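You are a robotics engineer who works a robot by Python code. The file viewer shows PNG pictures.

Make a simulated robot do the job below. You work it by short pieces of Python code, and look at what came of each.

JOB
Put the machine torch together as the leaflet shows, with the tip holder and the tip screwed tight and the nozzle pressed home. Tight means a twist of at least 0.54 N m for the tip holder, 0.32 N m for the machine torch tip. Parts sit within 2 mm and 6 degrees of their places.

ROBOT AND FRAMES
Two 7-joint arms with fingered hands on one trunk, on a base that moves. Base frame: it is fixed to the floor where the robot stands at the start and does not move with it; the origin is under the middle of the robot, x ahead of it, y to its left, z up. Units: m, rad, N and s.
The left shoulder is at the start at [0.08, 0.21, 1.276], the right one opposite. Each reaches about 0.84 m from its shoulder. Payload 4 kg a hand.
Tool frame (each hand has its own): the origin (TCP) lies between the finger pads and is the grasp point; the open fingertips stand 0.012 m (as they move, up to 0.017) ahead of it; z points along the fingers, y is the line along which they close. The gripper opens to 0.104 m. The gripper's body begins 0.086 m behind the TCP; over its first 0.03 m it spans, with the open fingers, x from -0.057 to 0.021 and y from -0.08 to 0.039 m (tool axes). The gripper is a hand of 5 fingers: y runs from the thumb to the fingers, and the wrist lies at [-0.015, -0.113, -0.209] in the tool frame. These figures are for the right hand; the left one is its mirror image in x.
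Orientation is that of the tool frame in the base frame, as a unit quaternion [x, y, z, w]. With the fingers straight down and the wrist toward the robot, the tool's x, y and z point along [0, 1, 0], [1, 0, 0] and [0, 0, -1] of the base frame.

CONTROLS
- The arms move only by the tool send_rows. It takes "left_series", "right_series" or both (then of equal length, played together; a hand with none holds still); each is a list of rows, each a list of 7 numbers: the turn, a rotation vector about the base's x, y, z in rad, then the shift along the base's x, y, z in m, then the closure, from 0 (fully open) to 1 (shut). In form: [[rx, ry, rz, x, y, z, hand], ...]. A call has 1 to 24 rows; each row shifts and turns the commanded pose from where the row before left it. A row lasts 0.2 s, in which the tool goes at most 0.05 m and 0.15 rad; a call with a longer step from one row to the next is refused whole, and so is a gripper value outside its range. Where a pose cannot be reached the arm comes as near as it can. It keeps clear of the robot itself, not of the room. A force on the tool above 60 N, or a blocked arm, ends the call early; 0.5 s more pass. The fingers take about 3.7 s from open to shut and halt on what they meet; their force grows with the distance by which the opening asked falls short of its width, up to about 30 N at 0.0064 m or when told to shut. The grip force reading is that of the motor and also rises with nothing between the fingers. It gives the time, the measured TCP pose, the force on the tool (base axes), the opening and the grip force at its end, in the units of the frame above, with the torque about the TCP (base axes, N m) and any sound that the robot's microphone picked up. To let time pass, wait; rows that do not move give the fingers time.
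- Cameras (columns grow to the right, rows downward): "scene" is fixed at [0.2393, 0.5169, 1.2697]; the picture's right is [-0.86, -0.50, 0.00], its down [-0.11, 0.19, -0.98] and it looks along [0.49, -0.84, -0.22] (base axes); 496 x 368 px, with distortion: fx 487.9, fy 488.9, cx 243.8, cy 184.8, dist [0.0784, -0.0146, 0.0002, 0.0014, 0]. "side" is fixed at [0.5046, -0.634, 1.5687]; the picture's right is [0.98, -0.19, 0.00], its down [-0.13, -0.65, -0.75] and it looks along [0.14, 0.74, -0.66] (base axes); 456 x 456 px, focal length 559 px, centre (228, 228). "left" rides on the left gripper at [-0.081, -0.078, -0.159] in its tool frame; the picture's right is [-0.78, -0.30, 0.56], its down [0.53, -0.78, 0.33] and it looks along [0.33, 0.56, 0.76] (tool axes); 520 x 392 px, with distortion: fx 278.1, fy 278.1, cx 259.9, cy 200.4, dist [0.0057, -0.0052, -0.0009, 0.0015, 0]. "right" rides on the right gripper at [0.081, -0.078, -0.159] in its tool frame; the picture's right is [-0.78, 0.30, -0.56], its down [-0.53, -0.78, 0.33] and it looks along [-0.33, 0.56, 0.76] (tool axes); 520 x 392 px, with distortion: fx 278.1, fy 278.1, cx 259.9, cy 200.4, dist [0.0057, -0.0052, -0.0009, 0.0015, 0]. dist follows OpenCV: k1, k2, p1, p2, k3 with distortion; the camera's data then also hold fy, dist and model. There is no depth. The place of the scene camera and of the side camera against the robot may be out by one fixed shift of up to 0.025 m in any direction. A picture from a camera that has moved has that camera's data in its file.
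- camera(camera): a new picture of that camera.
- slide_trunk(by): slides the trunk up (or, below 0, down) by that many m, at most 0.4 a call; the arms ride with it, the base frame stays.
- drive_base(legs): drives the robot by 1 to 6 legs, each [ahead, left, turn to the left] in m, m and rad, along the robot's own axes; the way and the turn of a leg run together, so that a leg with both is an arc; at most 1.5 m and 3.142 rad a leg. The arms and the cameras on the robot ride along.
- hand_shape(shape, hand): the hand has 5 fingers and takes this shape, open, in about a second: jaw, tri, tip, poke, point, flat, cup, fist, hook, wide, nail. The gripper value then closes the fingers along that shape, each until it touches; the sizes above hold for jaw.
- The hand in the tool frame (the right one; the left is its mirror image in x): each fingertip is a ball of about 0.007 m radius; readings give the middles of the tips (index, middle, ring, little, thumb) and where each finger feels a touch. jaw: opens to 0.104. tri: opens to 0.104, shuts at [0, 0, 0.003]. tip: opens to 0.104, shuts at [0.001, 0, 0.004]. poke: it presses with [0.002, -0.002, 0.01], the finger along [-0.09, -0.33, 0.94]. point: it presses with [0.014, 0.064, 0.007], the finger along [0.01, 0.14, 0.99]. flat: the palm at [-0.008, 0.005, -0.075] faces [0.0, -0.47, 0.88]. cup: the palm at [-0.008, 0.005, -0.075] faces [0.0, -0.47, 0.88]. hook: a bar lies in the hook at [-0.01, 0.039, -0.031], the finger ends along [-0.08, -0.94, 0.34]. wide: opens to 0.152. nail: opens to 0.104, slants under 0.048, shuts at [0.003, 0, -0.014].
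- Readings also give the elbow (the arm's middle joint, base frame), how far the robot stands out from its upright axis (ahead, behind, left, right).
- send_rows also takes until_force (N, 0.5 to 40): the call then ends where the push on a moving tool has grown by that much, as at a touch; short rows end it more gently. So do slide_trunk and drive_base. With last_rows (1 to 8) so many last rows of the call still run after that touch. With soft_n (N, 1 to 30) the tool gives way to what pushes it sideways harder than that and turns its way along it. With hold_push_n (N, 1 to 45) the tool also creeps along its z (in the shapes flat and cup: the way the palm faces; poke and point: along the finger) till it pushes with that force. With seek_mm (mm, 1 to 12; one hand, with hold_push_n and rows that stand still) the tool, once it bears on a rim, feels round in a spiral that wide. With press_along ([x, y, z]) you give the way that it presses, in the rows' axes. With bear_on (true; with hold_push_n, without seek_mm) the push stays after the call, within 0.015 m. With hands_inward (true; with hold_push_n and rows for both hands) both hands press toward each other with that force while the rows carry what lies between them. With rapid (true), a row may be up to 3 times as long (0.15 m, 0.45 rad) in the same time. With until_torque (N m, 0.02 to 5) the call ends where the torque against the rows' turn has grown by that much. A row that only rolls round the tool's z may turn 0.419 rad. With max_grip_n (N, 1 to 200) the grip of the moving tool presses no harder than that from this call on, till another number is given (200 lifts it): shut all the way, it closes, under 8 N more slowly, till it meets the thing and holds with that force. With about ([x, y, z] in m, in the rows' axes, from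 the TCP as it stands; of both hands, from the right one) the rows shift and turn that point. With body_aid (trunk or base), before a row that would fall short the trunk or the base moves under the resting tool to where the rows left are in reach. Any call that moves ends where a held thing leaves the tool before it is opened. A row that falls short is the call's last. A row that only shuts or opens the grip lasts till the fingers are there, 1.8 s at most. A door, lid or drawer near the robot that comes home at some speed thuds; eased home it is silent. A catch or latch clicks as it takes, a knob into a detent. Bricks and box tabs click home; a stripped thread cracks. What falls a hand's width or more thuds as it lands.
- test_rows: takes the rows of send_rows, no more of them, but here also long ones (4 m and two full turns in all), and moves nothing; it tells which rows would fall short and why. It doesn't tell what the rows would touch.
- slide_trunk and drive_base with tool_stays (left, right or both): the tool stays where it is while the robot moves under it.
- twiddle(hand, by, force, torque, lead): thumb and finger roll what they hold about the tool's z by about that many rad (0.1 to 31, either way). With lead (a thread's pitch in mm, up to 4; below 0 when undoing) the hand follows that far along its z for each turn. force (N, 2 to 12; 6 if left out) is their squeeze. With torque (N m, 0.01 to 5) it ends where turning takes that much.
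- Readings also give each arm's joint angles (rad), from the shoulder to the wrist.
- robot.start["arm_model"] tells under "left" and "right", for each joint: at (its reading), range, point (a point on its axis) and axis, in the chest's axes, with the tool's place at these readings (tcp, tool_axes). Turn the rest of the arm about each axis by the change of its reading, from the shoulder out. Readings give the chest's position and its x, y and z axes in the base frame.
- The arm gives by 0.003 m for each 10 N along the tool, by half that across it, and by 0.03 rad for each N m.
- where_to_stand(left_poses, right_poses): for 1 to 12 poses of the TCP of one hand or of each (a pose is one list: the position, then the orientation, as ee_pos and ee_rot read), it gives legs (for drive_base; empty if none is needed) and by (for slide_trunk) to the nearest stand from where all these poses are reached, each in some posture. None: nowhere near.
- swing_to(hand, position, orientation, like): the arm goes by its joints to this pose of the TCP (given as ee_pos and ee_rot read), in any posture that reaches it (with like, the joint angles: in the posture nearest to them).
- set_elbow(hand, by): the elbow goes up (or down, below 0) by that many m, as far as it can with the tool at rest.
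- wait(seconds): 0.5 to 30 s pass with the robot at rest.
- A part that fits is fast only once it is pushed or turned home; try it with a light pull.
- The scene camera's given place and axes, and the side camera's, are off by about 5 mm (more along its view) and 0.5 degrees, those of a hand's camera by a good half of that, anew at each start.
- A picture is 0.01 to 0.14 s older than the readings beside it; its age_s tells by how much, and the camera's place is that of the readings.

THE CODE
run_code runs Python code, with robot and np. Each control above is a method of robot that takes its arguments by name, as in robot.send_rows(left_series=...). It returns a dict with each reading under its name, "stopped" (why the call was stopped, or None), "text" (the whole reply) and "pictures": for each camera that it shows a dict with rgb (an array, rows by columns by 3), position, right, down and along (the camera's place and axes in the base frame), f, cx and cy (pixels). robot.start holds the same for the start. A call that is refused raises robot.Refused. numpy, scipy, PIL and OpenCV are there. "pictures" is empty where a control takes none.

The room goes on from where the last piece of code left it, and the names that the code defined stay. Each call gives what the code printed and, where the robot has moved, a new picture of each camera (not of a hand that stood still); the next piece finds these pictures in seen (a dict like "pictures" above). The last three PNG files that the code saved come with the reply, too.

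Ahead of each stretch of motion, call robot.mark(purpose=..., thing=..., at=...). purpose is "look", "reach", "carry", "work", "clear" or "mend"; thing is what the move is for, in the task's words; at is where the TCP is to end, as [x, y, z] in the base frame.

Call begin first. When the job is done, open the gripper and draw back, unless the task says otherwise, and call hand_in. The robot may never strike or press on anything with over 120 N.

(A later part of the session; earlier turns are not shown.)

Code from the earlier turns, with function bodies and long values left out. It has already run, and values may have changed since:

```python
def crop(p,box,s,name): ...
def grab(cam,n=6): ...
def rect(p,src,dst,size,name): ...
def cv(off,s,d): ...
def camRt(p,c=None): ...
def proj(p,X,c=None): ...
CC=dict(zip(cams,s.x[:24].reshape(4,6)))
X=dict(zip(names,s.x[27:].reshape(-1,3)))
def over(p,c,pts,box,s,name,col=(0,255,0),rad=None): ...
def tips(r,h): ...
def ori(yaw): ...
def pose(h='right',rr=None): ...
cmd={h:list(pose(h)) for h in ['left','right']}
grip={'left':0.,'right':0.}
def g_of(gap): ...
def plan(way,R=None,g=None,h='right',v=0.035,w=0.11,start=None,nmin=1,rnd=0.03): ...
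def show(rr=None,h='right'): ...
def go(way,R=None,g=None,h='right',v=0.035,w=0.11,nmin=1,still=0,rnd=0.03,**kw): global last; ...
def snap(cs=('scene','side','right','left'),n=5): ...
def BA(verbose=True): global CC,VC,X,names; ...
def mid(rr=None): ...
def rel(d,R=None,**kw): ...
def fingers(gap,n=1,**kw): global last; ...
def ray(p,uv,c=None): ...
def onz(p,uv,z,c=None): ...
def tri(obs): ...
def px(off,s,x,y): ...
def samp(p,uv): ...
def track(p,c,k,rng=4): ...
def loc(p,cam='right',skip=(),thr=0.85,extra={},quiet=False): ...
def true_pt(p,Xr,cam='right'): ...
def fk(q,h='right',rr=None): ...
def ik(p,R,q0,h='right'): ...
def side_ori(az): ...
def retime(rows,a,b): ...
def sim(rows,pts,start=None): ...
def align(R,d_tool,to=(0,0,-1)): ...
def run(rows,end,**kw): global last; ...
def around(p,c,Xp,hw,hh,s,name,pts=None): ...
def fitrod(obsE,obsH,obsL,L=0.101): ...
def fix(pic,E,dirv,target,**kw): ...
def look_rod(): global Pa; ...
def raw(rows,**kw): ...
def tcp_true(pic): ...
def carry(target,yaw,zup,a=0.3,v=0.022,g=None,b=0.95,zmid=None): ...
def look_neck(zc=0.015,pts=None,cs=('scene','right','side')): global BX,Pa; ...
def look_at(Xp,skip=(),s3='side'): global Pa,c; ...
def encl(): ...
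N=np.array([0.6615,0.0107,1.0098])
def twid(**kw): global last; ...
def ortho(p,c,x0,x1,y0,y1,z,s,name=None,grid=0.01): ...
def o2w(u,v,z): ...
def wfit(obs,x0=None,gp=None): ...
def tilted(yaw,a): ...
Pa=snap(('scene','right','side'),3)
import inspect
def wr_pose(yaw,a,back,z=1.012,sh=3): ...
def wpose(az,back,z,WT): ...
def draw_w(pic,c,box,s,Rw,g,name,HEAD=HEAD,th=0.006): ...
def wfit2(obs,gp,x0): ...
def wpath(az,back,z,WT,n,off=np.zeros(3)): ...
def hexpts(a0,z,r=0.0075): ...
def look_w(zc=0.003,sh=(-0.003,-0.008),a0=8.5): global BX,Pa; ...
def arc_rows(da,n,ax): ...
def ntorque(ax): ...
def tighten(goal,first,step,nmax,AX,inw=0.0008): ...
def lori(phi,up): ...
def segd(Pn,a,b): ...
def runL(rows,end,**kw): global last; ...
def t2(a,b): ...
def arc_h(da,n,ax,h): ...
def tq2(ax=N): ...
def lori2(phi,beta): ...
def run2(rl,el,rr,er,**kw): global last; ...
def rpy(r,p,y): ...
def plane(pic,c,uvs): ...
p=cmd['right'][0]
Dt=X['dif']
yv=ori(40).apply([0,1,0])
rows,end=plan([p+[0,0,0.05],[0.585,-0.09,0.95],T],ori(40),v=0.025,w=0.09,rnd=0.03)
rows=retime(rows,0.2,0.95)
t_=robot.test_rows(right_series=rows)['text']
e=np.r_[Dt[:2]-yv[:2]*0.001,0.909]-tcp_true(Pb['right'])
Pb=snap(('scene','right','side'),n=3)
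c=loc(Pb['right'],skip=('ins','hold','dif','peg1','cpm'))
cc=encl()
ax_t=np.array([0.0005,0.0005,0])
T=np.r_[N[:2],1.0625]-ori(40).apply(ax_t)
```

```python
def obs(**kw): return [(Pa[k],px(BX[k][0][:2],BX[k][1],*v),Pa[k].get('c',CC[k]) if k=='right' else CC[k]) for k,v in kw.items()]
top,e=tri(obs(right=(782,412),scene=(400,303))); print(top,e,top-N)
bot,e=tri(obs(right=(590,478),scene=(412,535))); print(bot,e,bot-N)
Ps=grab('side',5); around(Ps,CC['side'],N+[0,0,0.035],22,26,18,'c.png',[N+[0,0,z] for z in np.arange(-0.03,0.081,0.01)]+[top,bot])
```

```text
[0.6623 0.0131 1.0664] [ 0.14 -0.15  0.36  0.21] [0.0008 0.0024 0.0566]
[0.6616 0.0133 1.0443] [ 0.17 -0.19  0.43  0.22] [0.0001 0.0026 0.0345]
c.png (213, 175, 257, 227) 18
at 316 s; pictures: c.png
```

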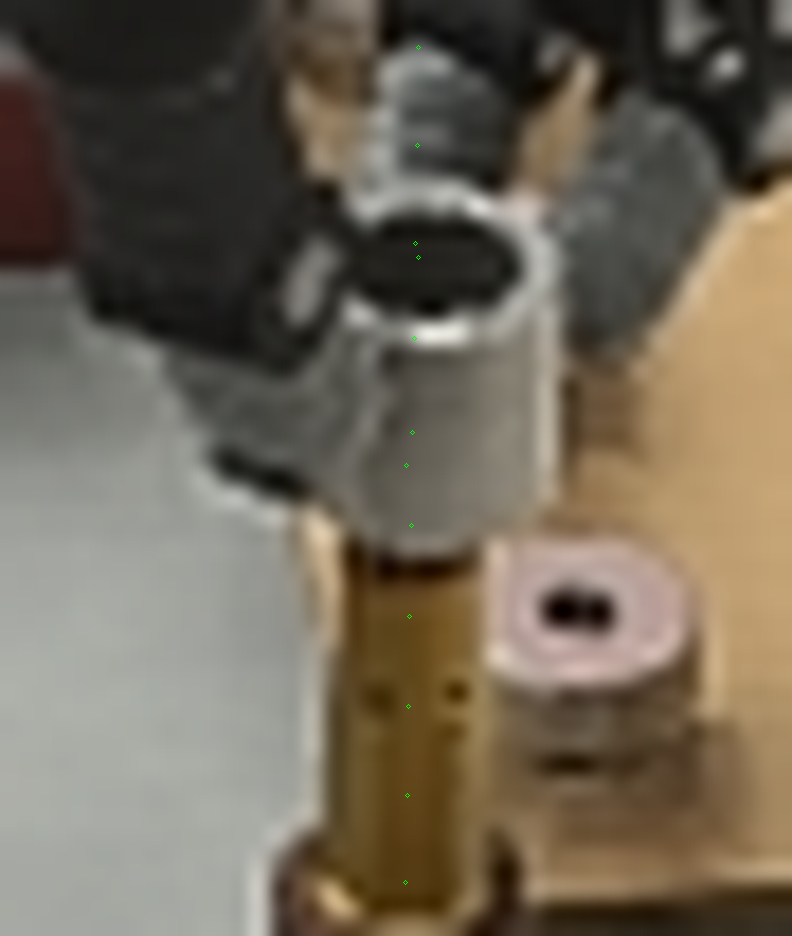

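```python
p0=pose()[0]; goal=p0[:2]+[-0.0015,-0.0014]
raw([[0,0,0,-0.0008,-0.0007,-0.002],[0,0,0,-0.0007,-0.0007,-0.0015]])
err=goal-pose()[0][:2]; print('err',err)
raw([np.r_[0,0,0,err*0.7,-0.0015]]+[[0,0,0,0,0,-0.003]]*5,until_force=2.5)
look_neck(0.025,cs=('scene','right','side'))
```

```text
t 316.7 pos [0.6612 0.0122 1.0589] rpy [ 0.1   0.05 40.2 ] F [-0.3, 0.3, -0.6] T [0.01, 0.0, -0.05] gap 0.0167 gf 4.2 stop None
  idx [0.0096, 0.0131, 0.0043] th [0.0016, -0.017, 0.0032] q [-0.148, 1.114, -0.274, 0.922, 0.461, -1.388, -0.288]
   right_touch [[0.0059, 0.0092, 0.0037], [-0.0069, 0.0103, 0.0042], None, None, [0.0004, -0.011, 0.0022]]
   right joints allow a turn about the tool's z of [1.396, -0.698]
err [-0.0008 -0.0007]
t 318.3 pos [0.6604 0.0111 1.0418] rpy [ 0.16  0.2  40.2 ] F [0.2, 0.3, -1.0] T [-0.01, -0.01, 0.0] gap 0.0167 gf 3.5 stop None
  idx [0.0096, 0.0131, 0.0043] th [0.0016, -0.017, 0.0032] q [-0.143, 1.082, -0.276, 0.923, 0.459, -1.36, -0.298]
   right_touch [[0.0065, 0.0084, 0.0031], [-0.0074, 0.0097, 0.0039], None, None, [0.0004, -0.0105, 0.0027]]
   right joints allow a turn about the tool's z of [1.396, -0.698]
loc right [ 0.0024  0.0008  0.0001 -0.0002  0.0005 -0.0002] {'sm': [-0.0, 0.0]}
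tcp [0.6597 0.0103 1.0415] cmd [0.6594 0.0081 1.0425]
a.png (197, 207, 307, 297) 11
b.png (146, 219, 202, 287) 15
c.png (209, 176, 261, 236) 16
at 318 s; pictures: scene, right, side, a.png, b.png, c.png
```

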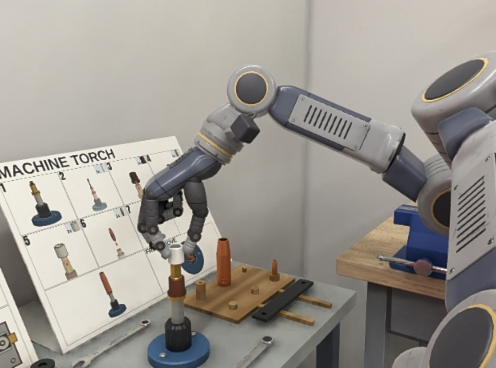

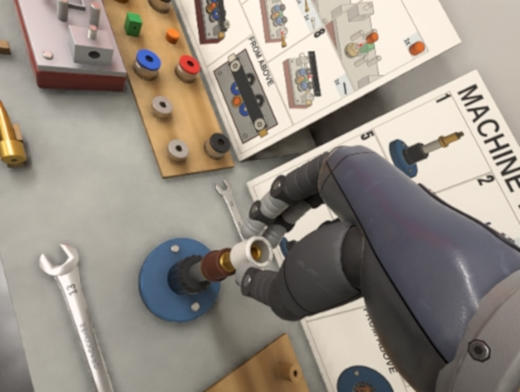

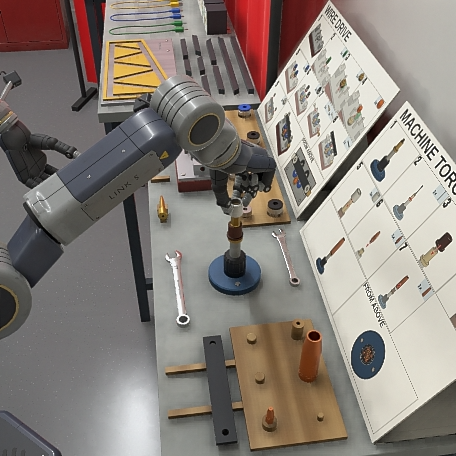

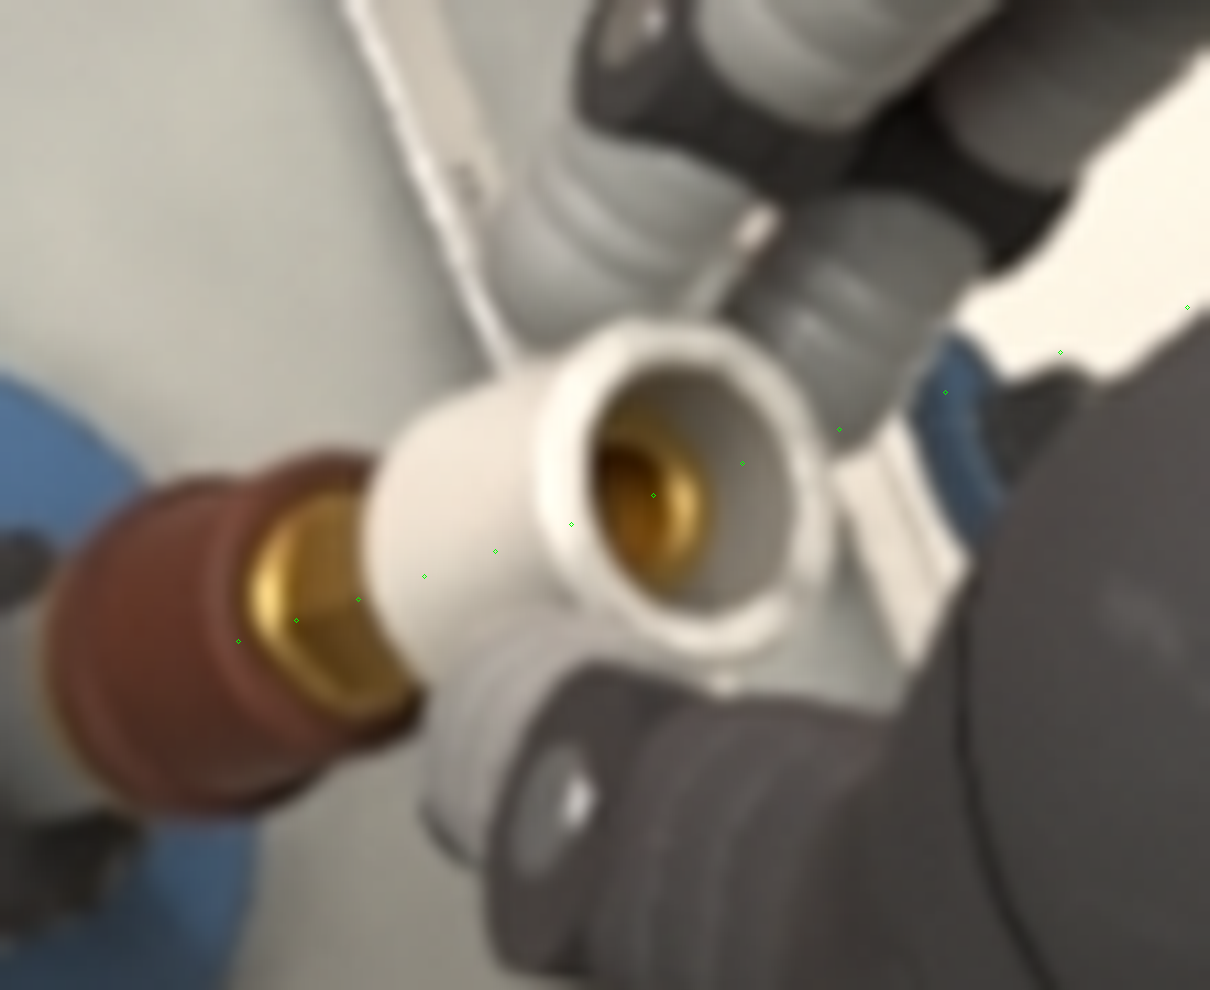

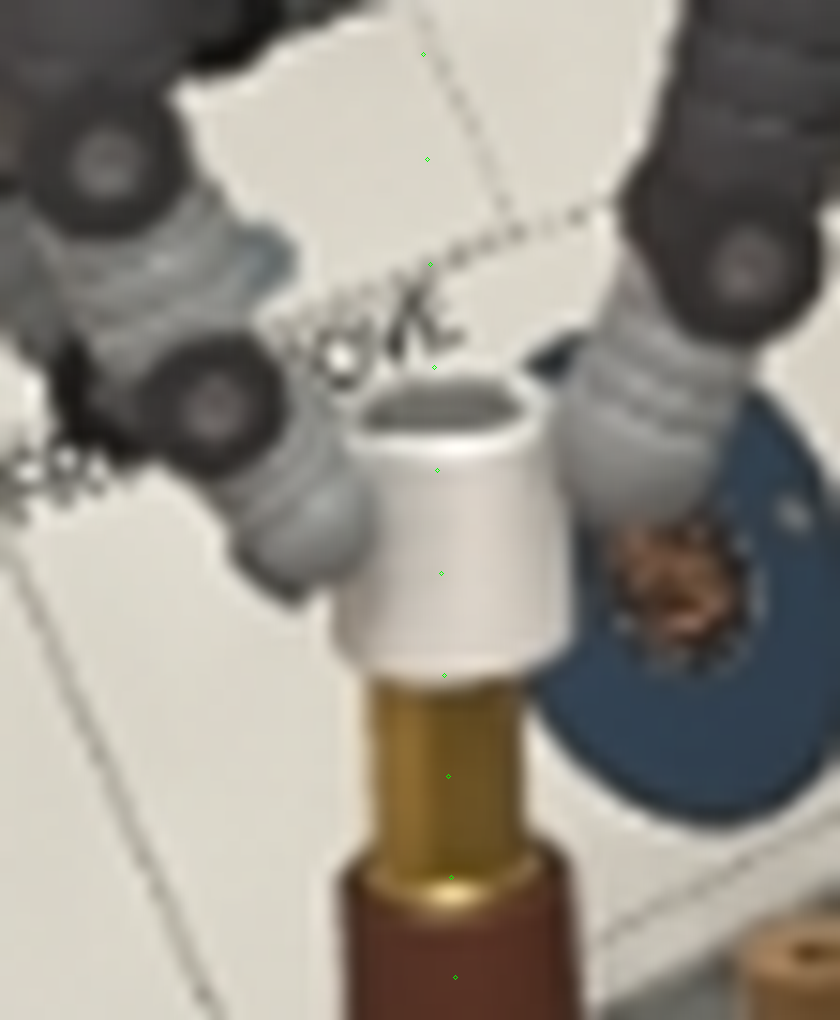

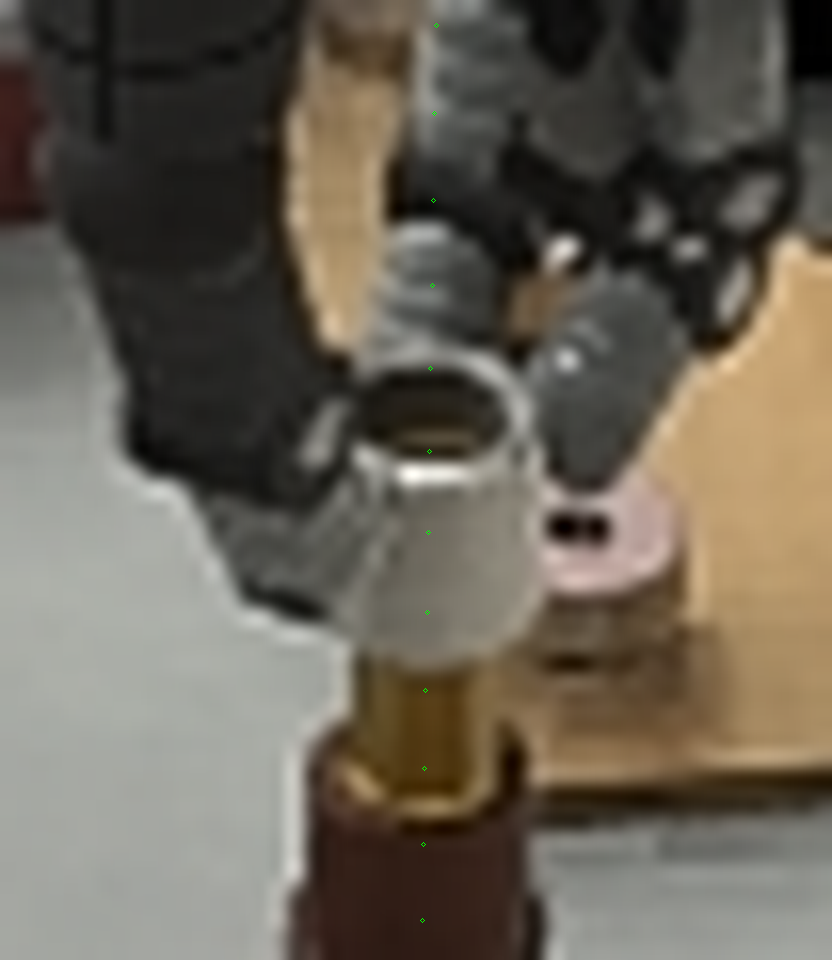

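```python
raw([[0,0,0,0.0001,0.0011,-0.001]]+[[0,0,0,0,0,-0.002]]*2+[[0,0,0,0,0,-0.0035]]*4+[[0,0,0,0,0,-0.0015]]*4,until_force=3)
look_neck(0.01,cs=('scene','right','left'))
```

```text
t 321.3 pos [0.6604 0.0129 1.0196] rpy [ 0.1   0.05 40.2 ] F [-0.6, -1.4, 1.6] T [0.0, -0.01, -0.01] gap 0.0155 gf 5.8 stop stopped in row 11 (right hand): the force on the tool changed by as much as was asked; the commanded pose now lies on the row's line, as far along as the tool got
  idx [0.009, 0.0119, 0.0034] th [-0.0001, -0.0173, 0.0026] q [-0.148, 1.045, -0.278, 0.911, 0.452, -1.312, -0.309]
   right_touch [[0.0054, 0.0072, 0.0042], [-0.0073, 0.0103, 0.0035], None, None, [-0.0007, -0.0112, 0.0033]]
   right joints allow a turn about the tool's z of [1.396, -0.698]
   stopped in row 11 (right hand) the force on the tool changed by as much as was asked; the commanded pose now lies on the row's line, as far along as the tool got
loc right [ 0.0024  0.0001  0.0003 -0.      0.0006 -0.0002] {'sm': [-0.0, 0.0]}
tcp [0.6599 0.0119 1.0194] cmd [0.6604 0.0129 1.0196]
a.png (203, 208, 313, 298) 11
b.png (147, 229, 203, 297) 15
c.png (321, 338, 373, 398) 16
at 321 s; pictures: scene, right, side, a.png, b.png, c.png
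```

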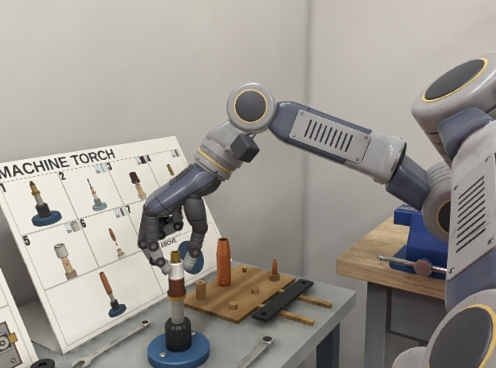

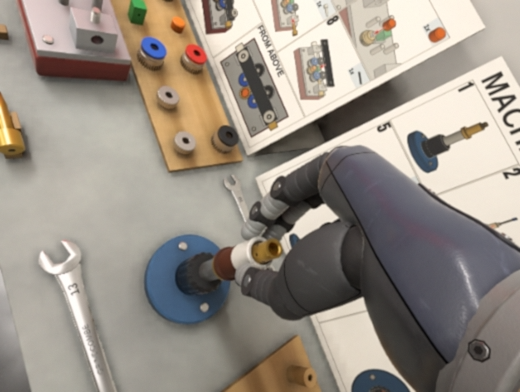

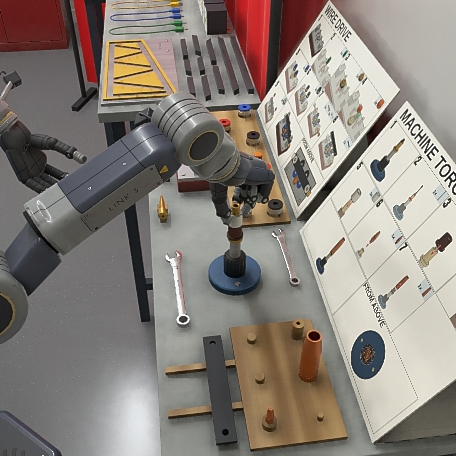

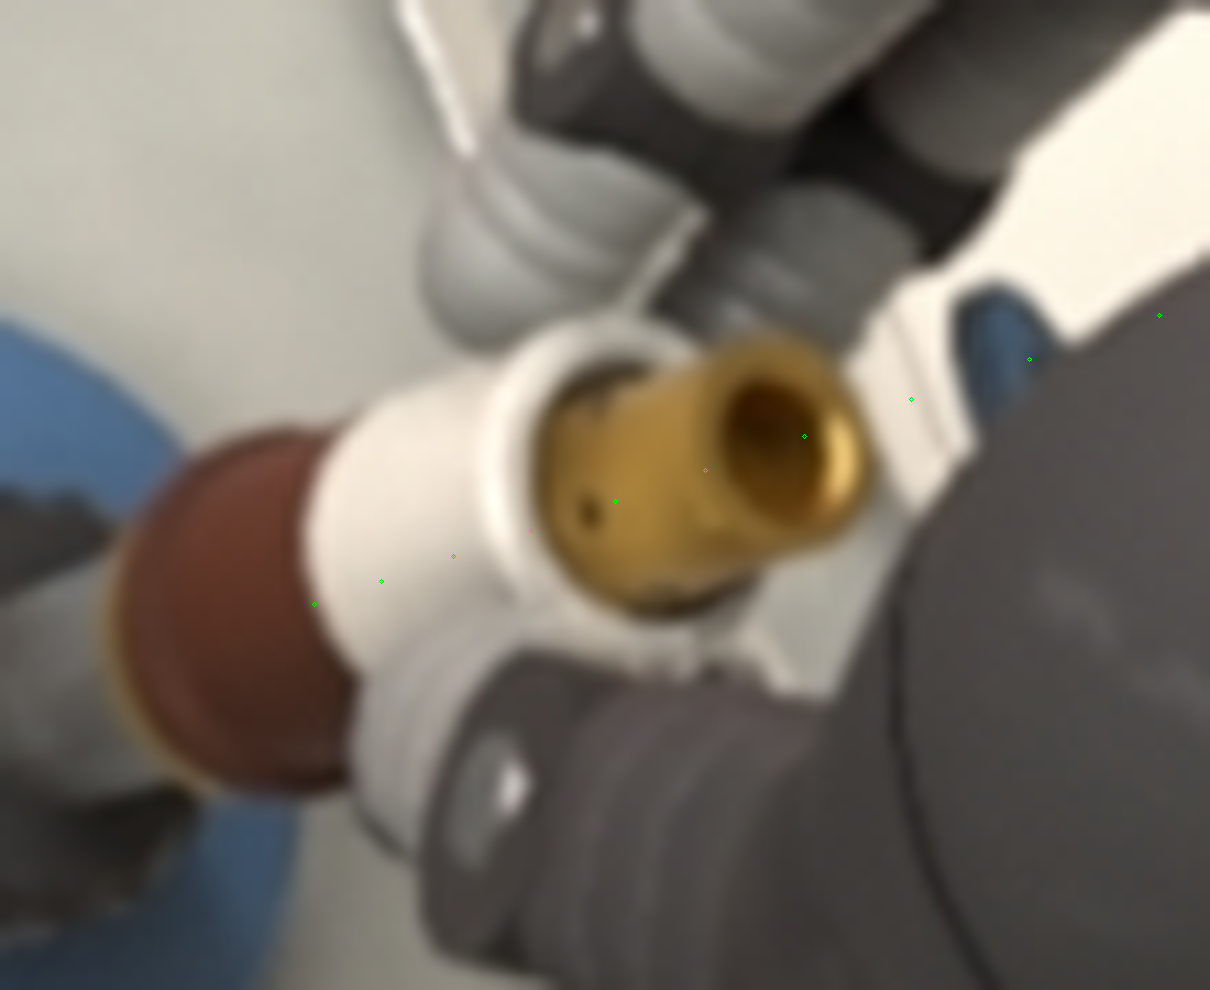

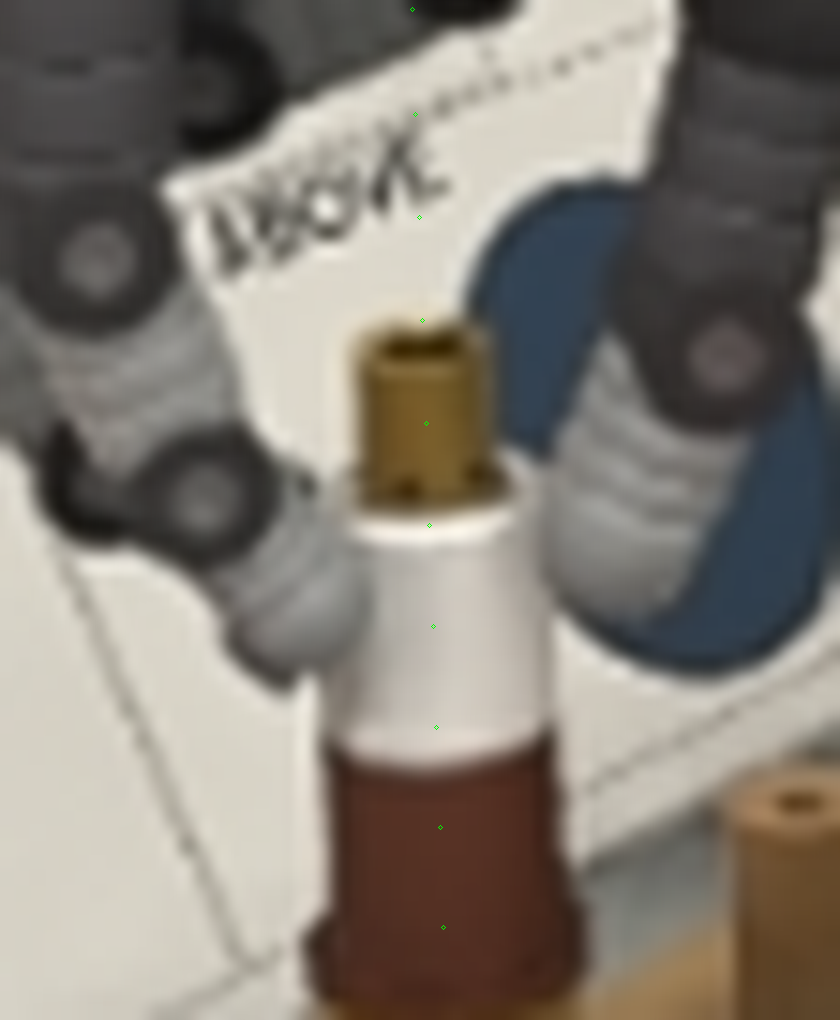

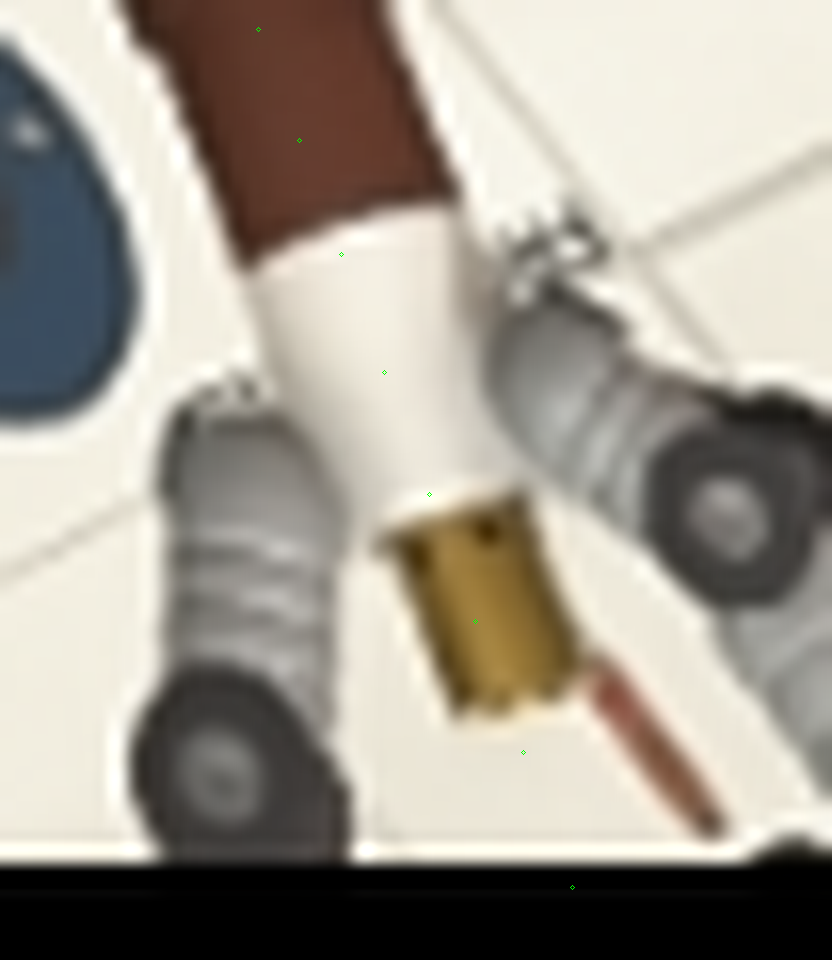

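```python
p=cmd['right'][0]
robot.mark(purpose='clear',thing='diffuser',at=(p+[0,0,0.04]).tolist())
fingers(0.032)
Tt=X['tip']; T=np.r_[Tt[:2]-yv[:2]*0.002,0.948]
robot.mark(purpose='reach',thing='machine torch tip',at=[float(T[0]),float(T[1]),0.918])
rows,end=plan([p+[0,0,0.065],[0.645,-0.265,1.03],T],ori(40),v=0.032,w=0.09,rnd=0.035)
S=sim(rows,np.array([[0.009,0.024,0.011],[0,-0.024,0.011]])); print(S[:6].reshape(6,-1))
t_=robot.test_rows(right_series=rows)['text']; assert t_.startswith('every'),t_
for r_ in rows[6:]: r_[6]=g_of(0.022)
run(rows,end)
Pb=snap(('scene','right','side'),n=5); c=loc(Pb['right'],skip=('ins','hold','dif','tip','peg1')); print(tcp_true(Pb['right']))
pts=[Tt-[0,0,z] for z in np.arange(0,0.041,0.005)]
around(Pb['right'],c,Tt-[0,0,0.015],40,30,14,'a.png',pts)
around(Pb['scene'],CC['scene'],Tt-[0,0,0.01],20,22,20,'b.png',pts)
around(Pb['side'],CC['side'],Tt-[0,0,0.01],20,24,20,'c.png',pts)
```

```text
t 322.7 pos [0.6595 0.0137 1.0186] rpy [ 0.21  0.1  40.2 ] F [-0.2, 0.2, -0.2] T [0.05, 0.03, 0.01] gap 0.0314 gf 0.0 stop None
  idx [0.0089, 0.0236, 0.004] th [-0.0002, -0.0252, 0.0029] q [-0.148, 1.044, -0.278, 0.911, 0.452, -1.312, -0.307]
   left_mean force [0.24, -0.17, -0.09]
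   right_mean force [0.05, -0.45, 0.49]
   right joints allow a turn about the tool's z of [1.396, -0.698]
[[ 0.6729  0.0353  1.0206  0.642  -0.0026  1.0206]
 [ 0.6729  0.0353  1.0371  0.642  -0.0026  1.0371]
 [ 0.6727  0.0321  1.0569  0.6419 -0.0058  1.0569]
 [ 0.6717  0.0127  1.0678  0.6408 -0.0251  1.0679]
 [ 0.6702 -0.0132  1.0641  0.6394 -0.051   1.0641]
 [ 0.6687 -0.041   1.0586  0.6378 -0.0788  1.0586]]
t 327.1 pos [ 0.6482 -0.275   0.949 ] rpy [ 0.21  0.1  40.2 ] F [-0.3, 0.3, 0.2] T [0.0, 0.02, 0.01] gap 0.023 gf 0.0 stop None
  idx [0.0094, 0.0181, 0.0042] th [0.0004, -0.0192, 0.0027] q [0.351, 0.906, -0.126, 0.895, 0.621, -1.407, -0.934]
   right joints allow a turn about the tool's z of [2.443, -0.698]
loc right [-0.0016 -0.0001 -0.0016  0.0007  0.0004 -0.0011] {'w8': [-0.1, 0.1], 'sm': [0.0, -0.5], 'cpm': [-0.0, 0.2], 'noz': [-0.0, 0.2], 'stand': [0.2, -0.3]}
[ 0.648  -0.2755  0.9501]
a.png (194, 227, 274, 287) 14
b.png (254, 241, 294, 285) 20
c.png (249, 388, 289, 436) 20
at 327 s; pictures: scene, right, side, a.png, b.png, c.png
```

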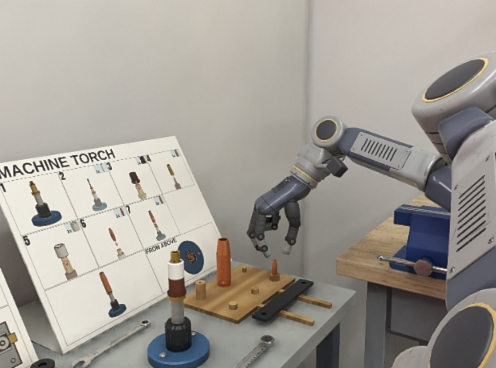

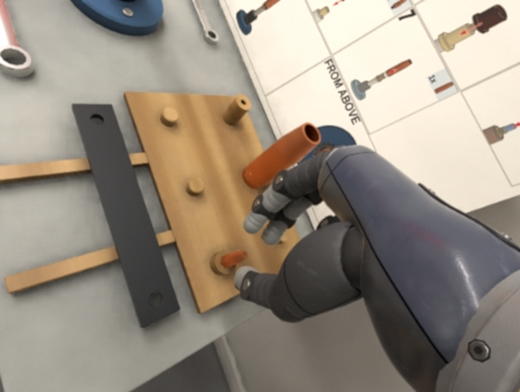

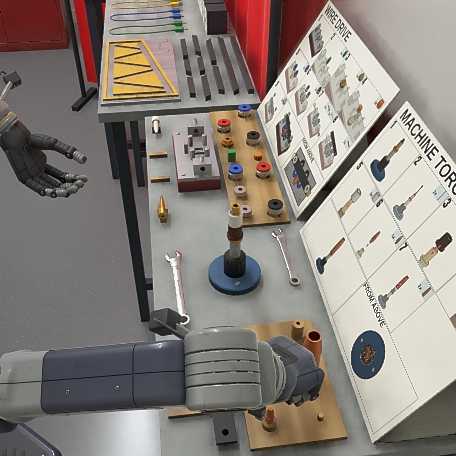

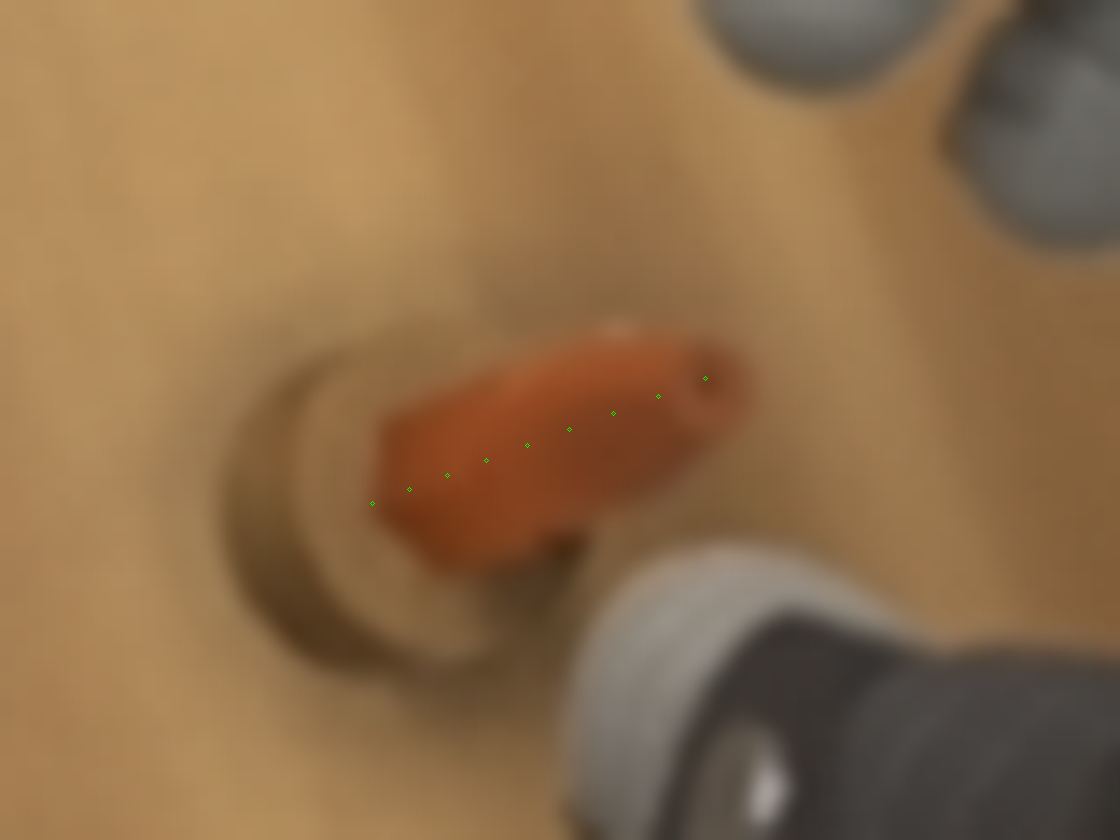

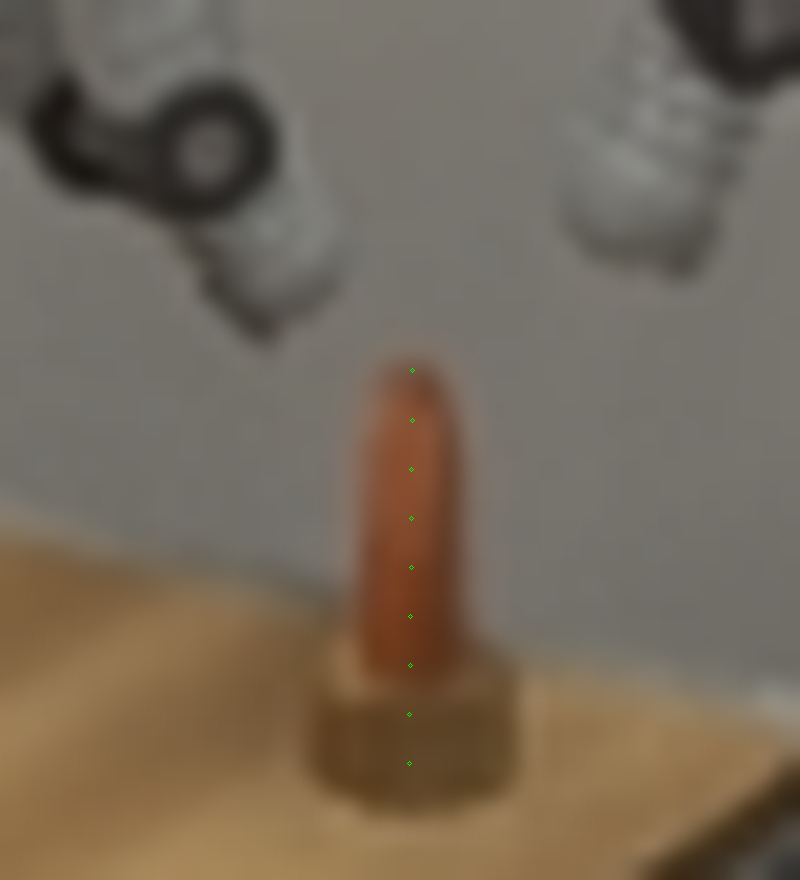

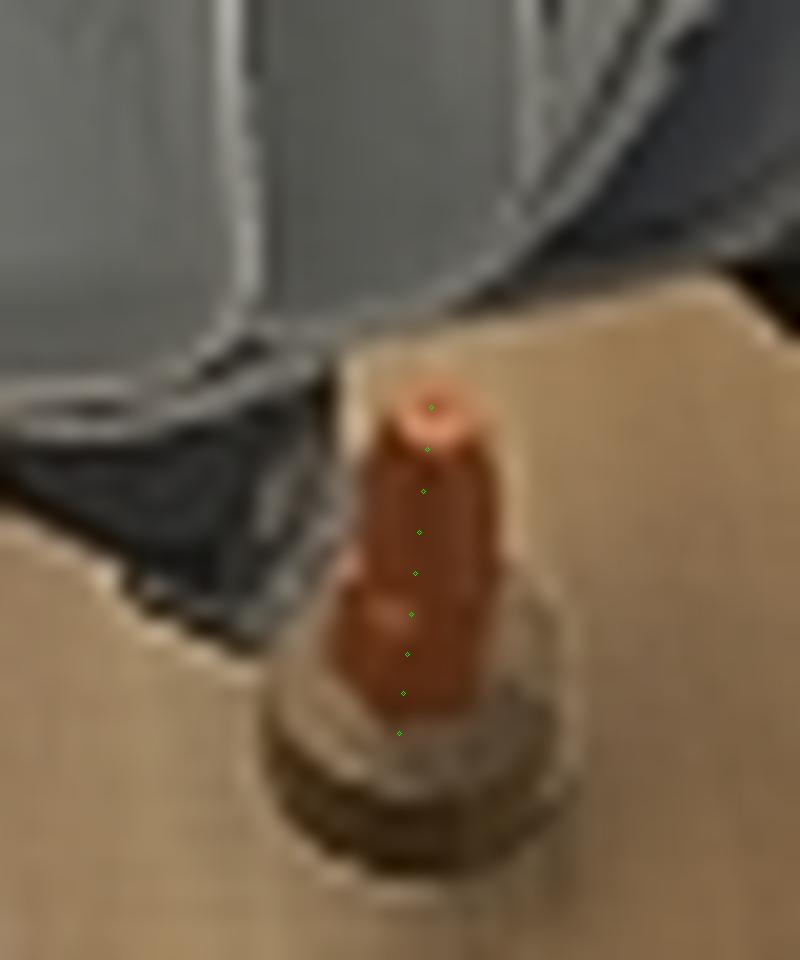

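```python
rel([0.0005,0.0012,0.9188-0.9497],g=g_of(0.016),v=0.008)
Pb=snap(('scene','right','side'),n=4); c=loc(Pb['right'],skip=('ins','hold','dif','tip','peg1')); print(tcp_true(Pb['right']))
print('axis in tool',pose()[1].inv().apply(Tt-tcp_true(Pb['right'])))
around(Pb['right'],c,Tt-[0,0,0.015],45,40,12,'a.png',pts)
around(Pb['scene'],CC['scene'],Tt-[0,0,0.01],22,22,20,'b.png',pts)
around(Pb['side'],CC['side'],Tt-[0,0,0.01],26,24,18,'c.png',pts)
```

```text
t 328.6 pos [ 0.6481 -0.2718  0.9194] rpy [ 0.21  0.1  40.2 ] F [0.3, 0.4, 0.2] T [-0.02, 0.04, -0.01] gap 0.0173 gf 0.1 stop None
  idx [0.0095, 0.0145, 0.0044] th [0.0001, -0.0158, 0.0034] q [0.346, 0.873, -0.124, 0.846, 0.625, -1.339, -0.977]
   right joints allow a turn about the tool's z of [2.443, -0.524]
loc right [-0.0014 -0.     -0.0017  0.0005 -0.     -0.0006] {'w8': [-0.1, 0.1], 'cpm': [-0.0, -0.1], 'noz': [-0.0, 0.2], 'stand': [0.5, -0.3]}
[ 0.6482 -0.2718  0.9202]
axis in tool [-0.002   0.0009 -0.0104]
a.png (211, 210, 301, 290) 12
b.png (252, 241, 296, 285) 20
c.png (243, 388, 295, 436) 18
at 329 s; pictures: scene, right, side, a.png, b.png, c.png
```

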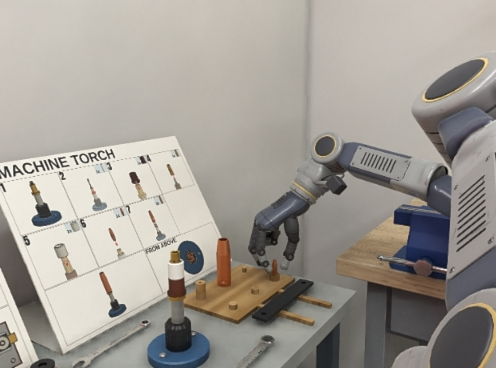

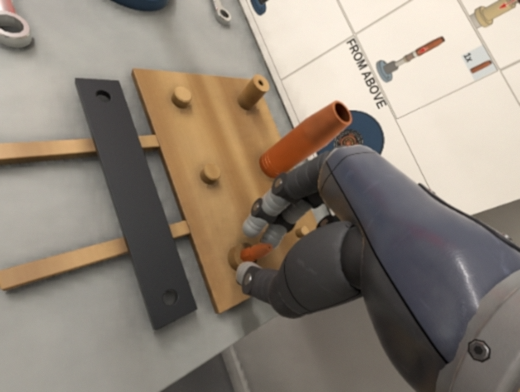

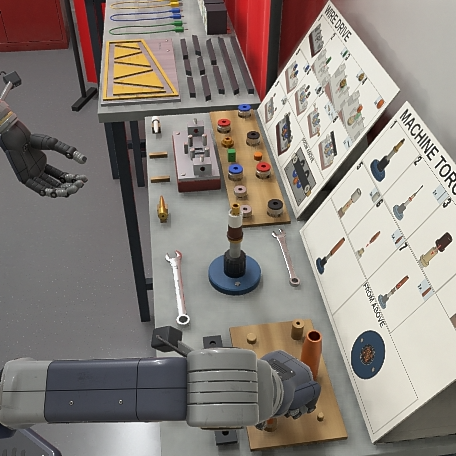

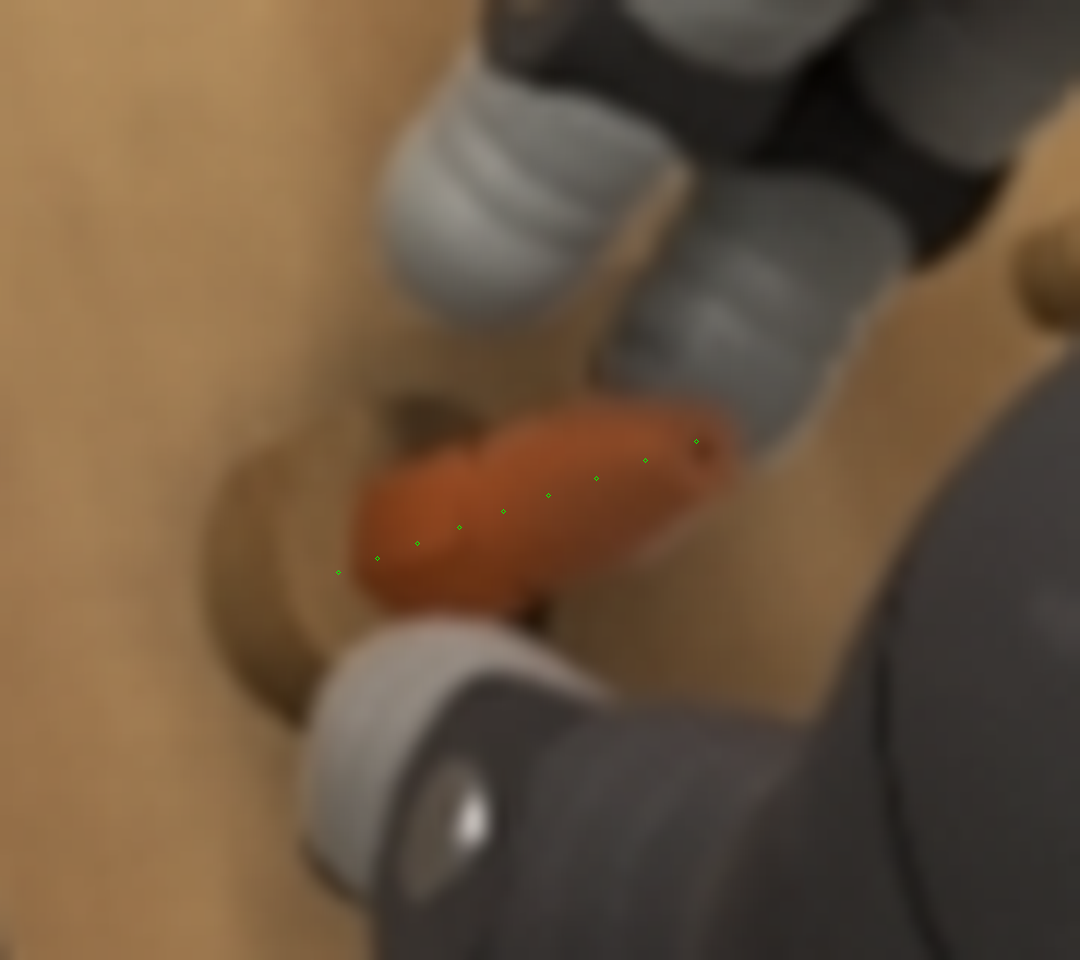

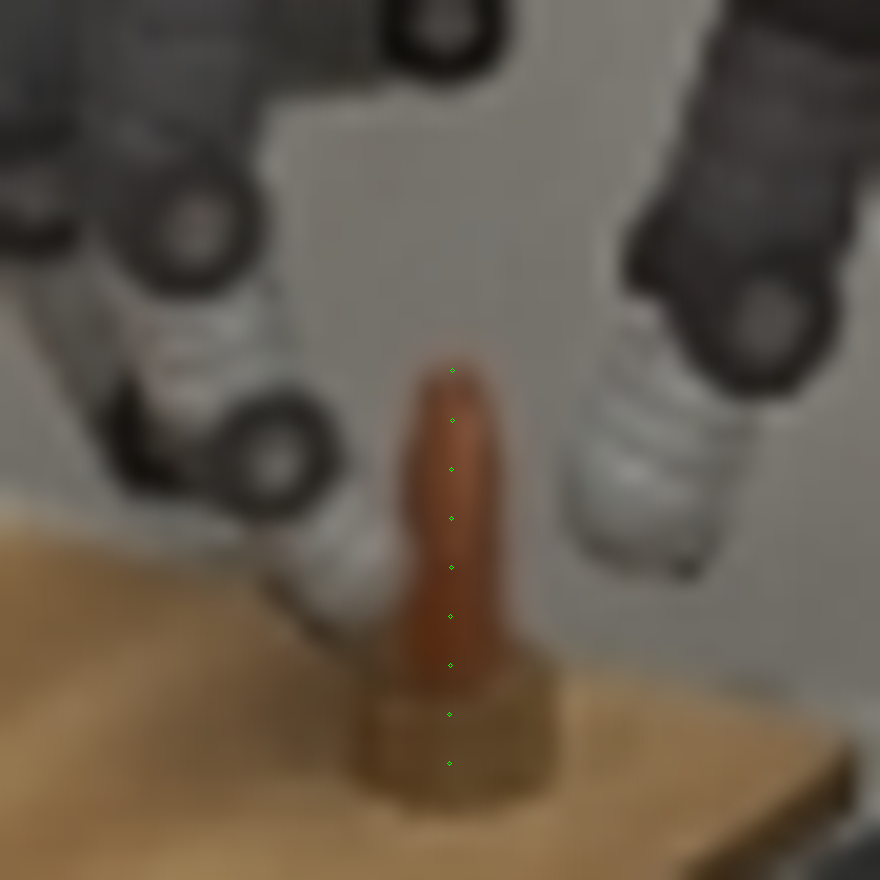

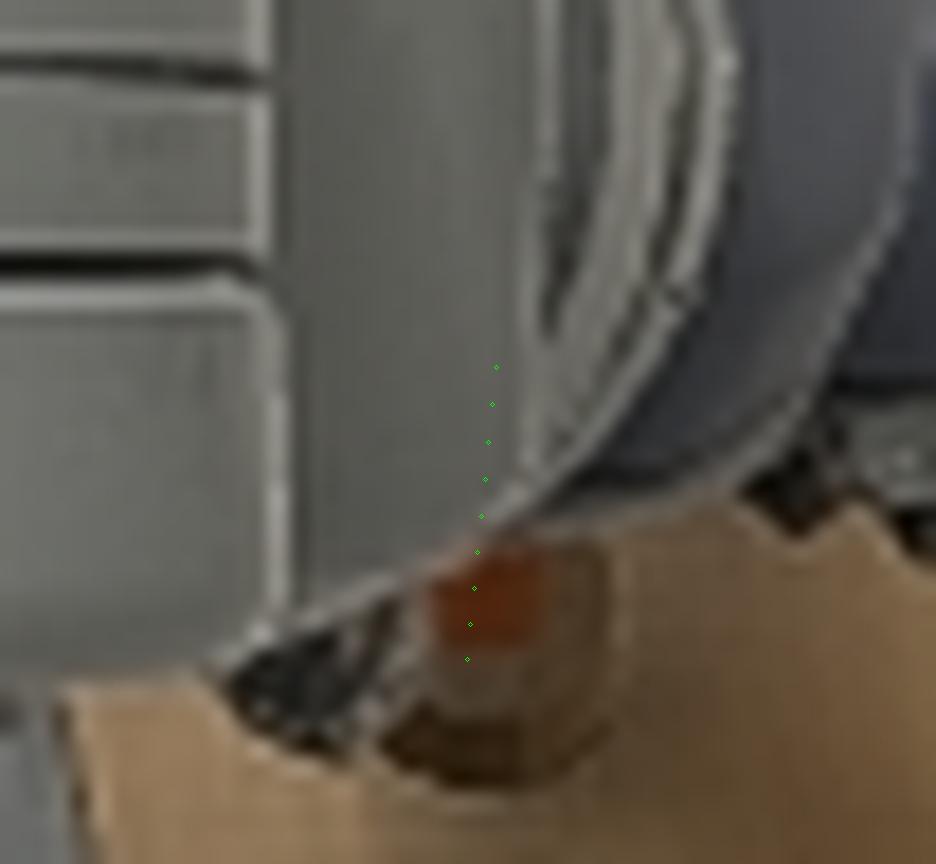

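```python
goal=pose()[0]+[0.0008,-0.0026,-0.0012]
raw([[0,0,0,0.0005,-0.0016,-0.0006]]*2)
err=goal-pose()[0]; print('err',err); err[2]=0
if np.linalg.norm(err)<0.0007: err*=0
raw([np.r_[0,0,0,err,1.0]]+[[0]*6+[1.0]]*5,max_grip_n=4); cc=encl()
Pb=snap(('scene','right'),n=4); c=loc(Pb['right'],skip=('ins','hold','dif','tip','peg1')); print(tcp_true(Pb['right']))
print('axis in tool',pose()[1].inv().apply(Tt-tcp_true(Pb['right'])))
around(Pb['right'],c,Tt-[0,0,0.015],45,40,12,'a.png',pts)
around(Pb['scene'],CC['scene'],Tt-[0,0,0.01],22,22,20,'b.png',pts)
```

```text
t 329.4 pos [ 0.6507 -0.2768  0.9188] rpy [ 0.21  0.1  40.2 ] F [0.0, -0.1, 0.0] T [-0.05, -0.02, -0.01] gap 0.0173 gf 0.1 stop None
  idx [0.0095, 0.0145, 0.0044] th [0.0001, -0.0158, 0.0034] q [0.349, 0.881, -0.122, 0.827, 0.627, -1.333, -0.988]
   right joints allow a turn about the tool's z of [2.443, -0.524]
err [-0.0018  0.0024 -0.0006]
t 330.9 pos [ 0.6469 -0.2751  0.9187] rpy [ 0.21  0.1  40.2 ] F [0.2, 0.9, 1.1] T [0.01, -0.03, -0.01] gap 0.0022 gf 3.1 stop None
  idx [0.0077, 0.0069, 0.004] th [0.0004, -0.009, 0.0029] q [0.349, 0.871, -0.122, 0.848, 0.625, -1.339, -0.981]
   left_mean force [0.15, 0.21, -0.14]
   right_mean force [0.03, -0.18, 0.06]
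   right_touch [[0.0035, 0.0043, 0.0053], [-0.0053, 0.0074, 0.0057], None, None, [-0.0009, -0.0015, 0.003]]
   right joints allow a turn about the tool's z of [2.443, -0.524]
tips [[0.0077, 0.0069, 0.004], [-0.0087, 0.0116, 0.0035], [0.0004, -0.009, 0.0029]]
centre [-0.0017  0.0037] gaps [100. 112. 148.]
loc right [-0.0006 -0.0002 -0.      0.0001  0.      0.0001] {'w8': [-0.1, 0.0], 'cpm': [-0.0, 0.0], 'noz': [-0.1, 0.1], 'stand': [0.4, -0.4]}
[ 0.6471 -0.275   0.9187]
axis in tool [-0.0002  0.0038 -0.0119]
a.png (212, 208, 302, 288) 12
b.png (252, 241, 296, 285) 20
at 331 s; pictures: scene, right, side, a.png, b.png
```

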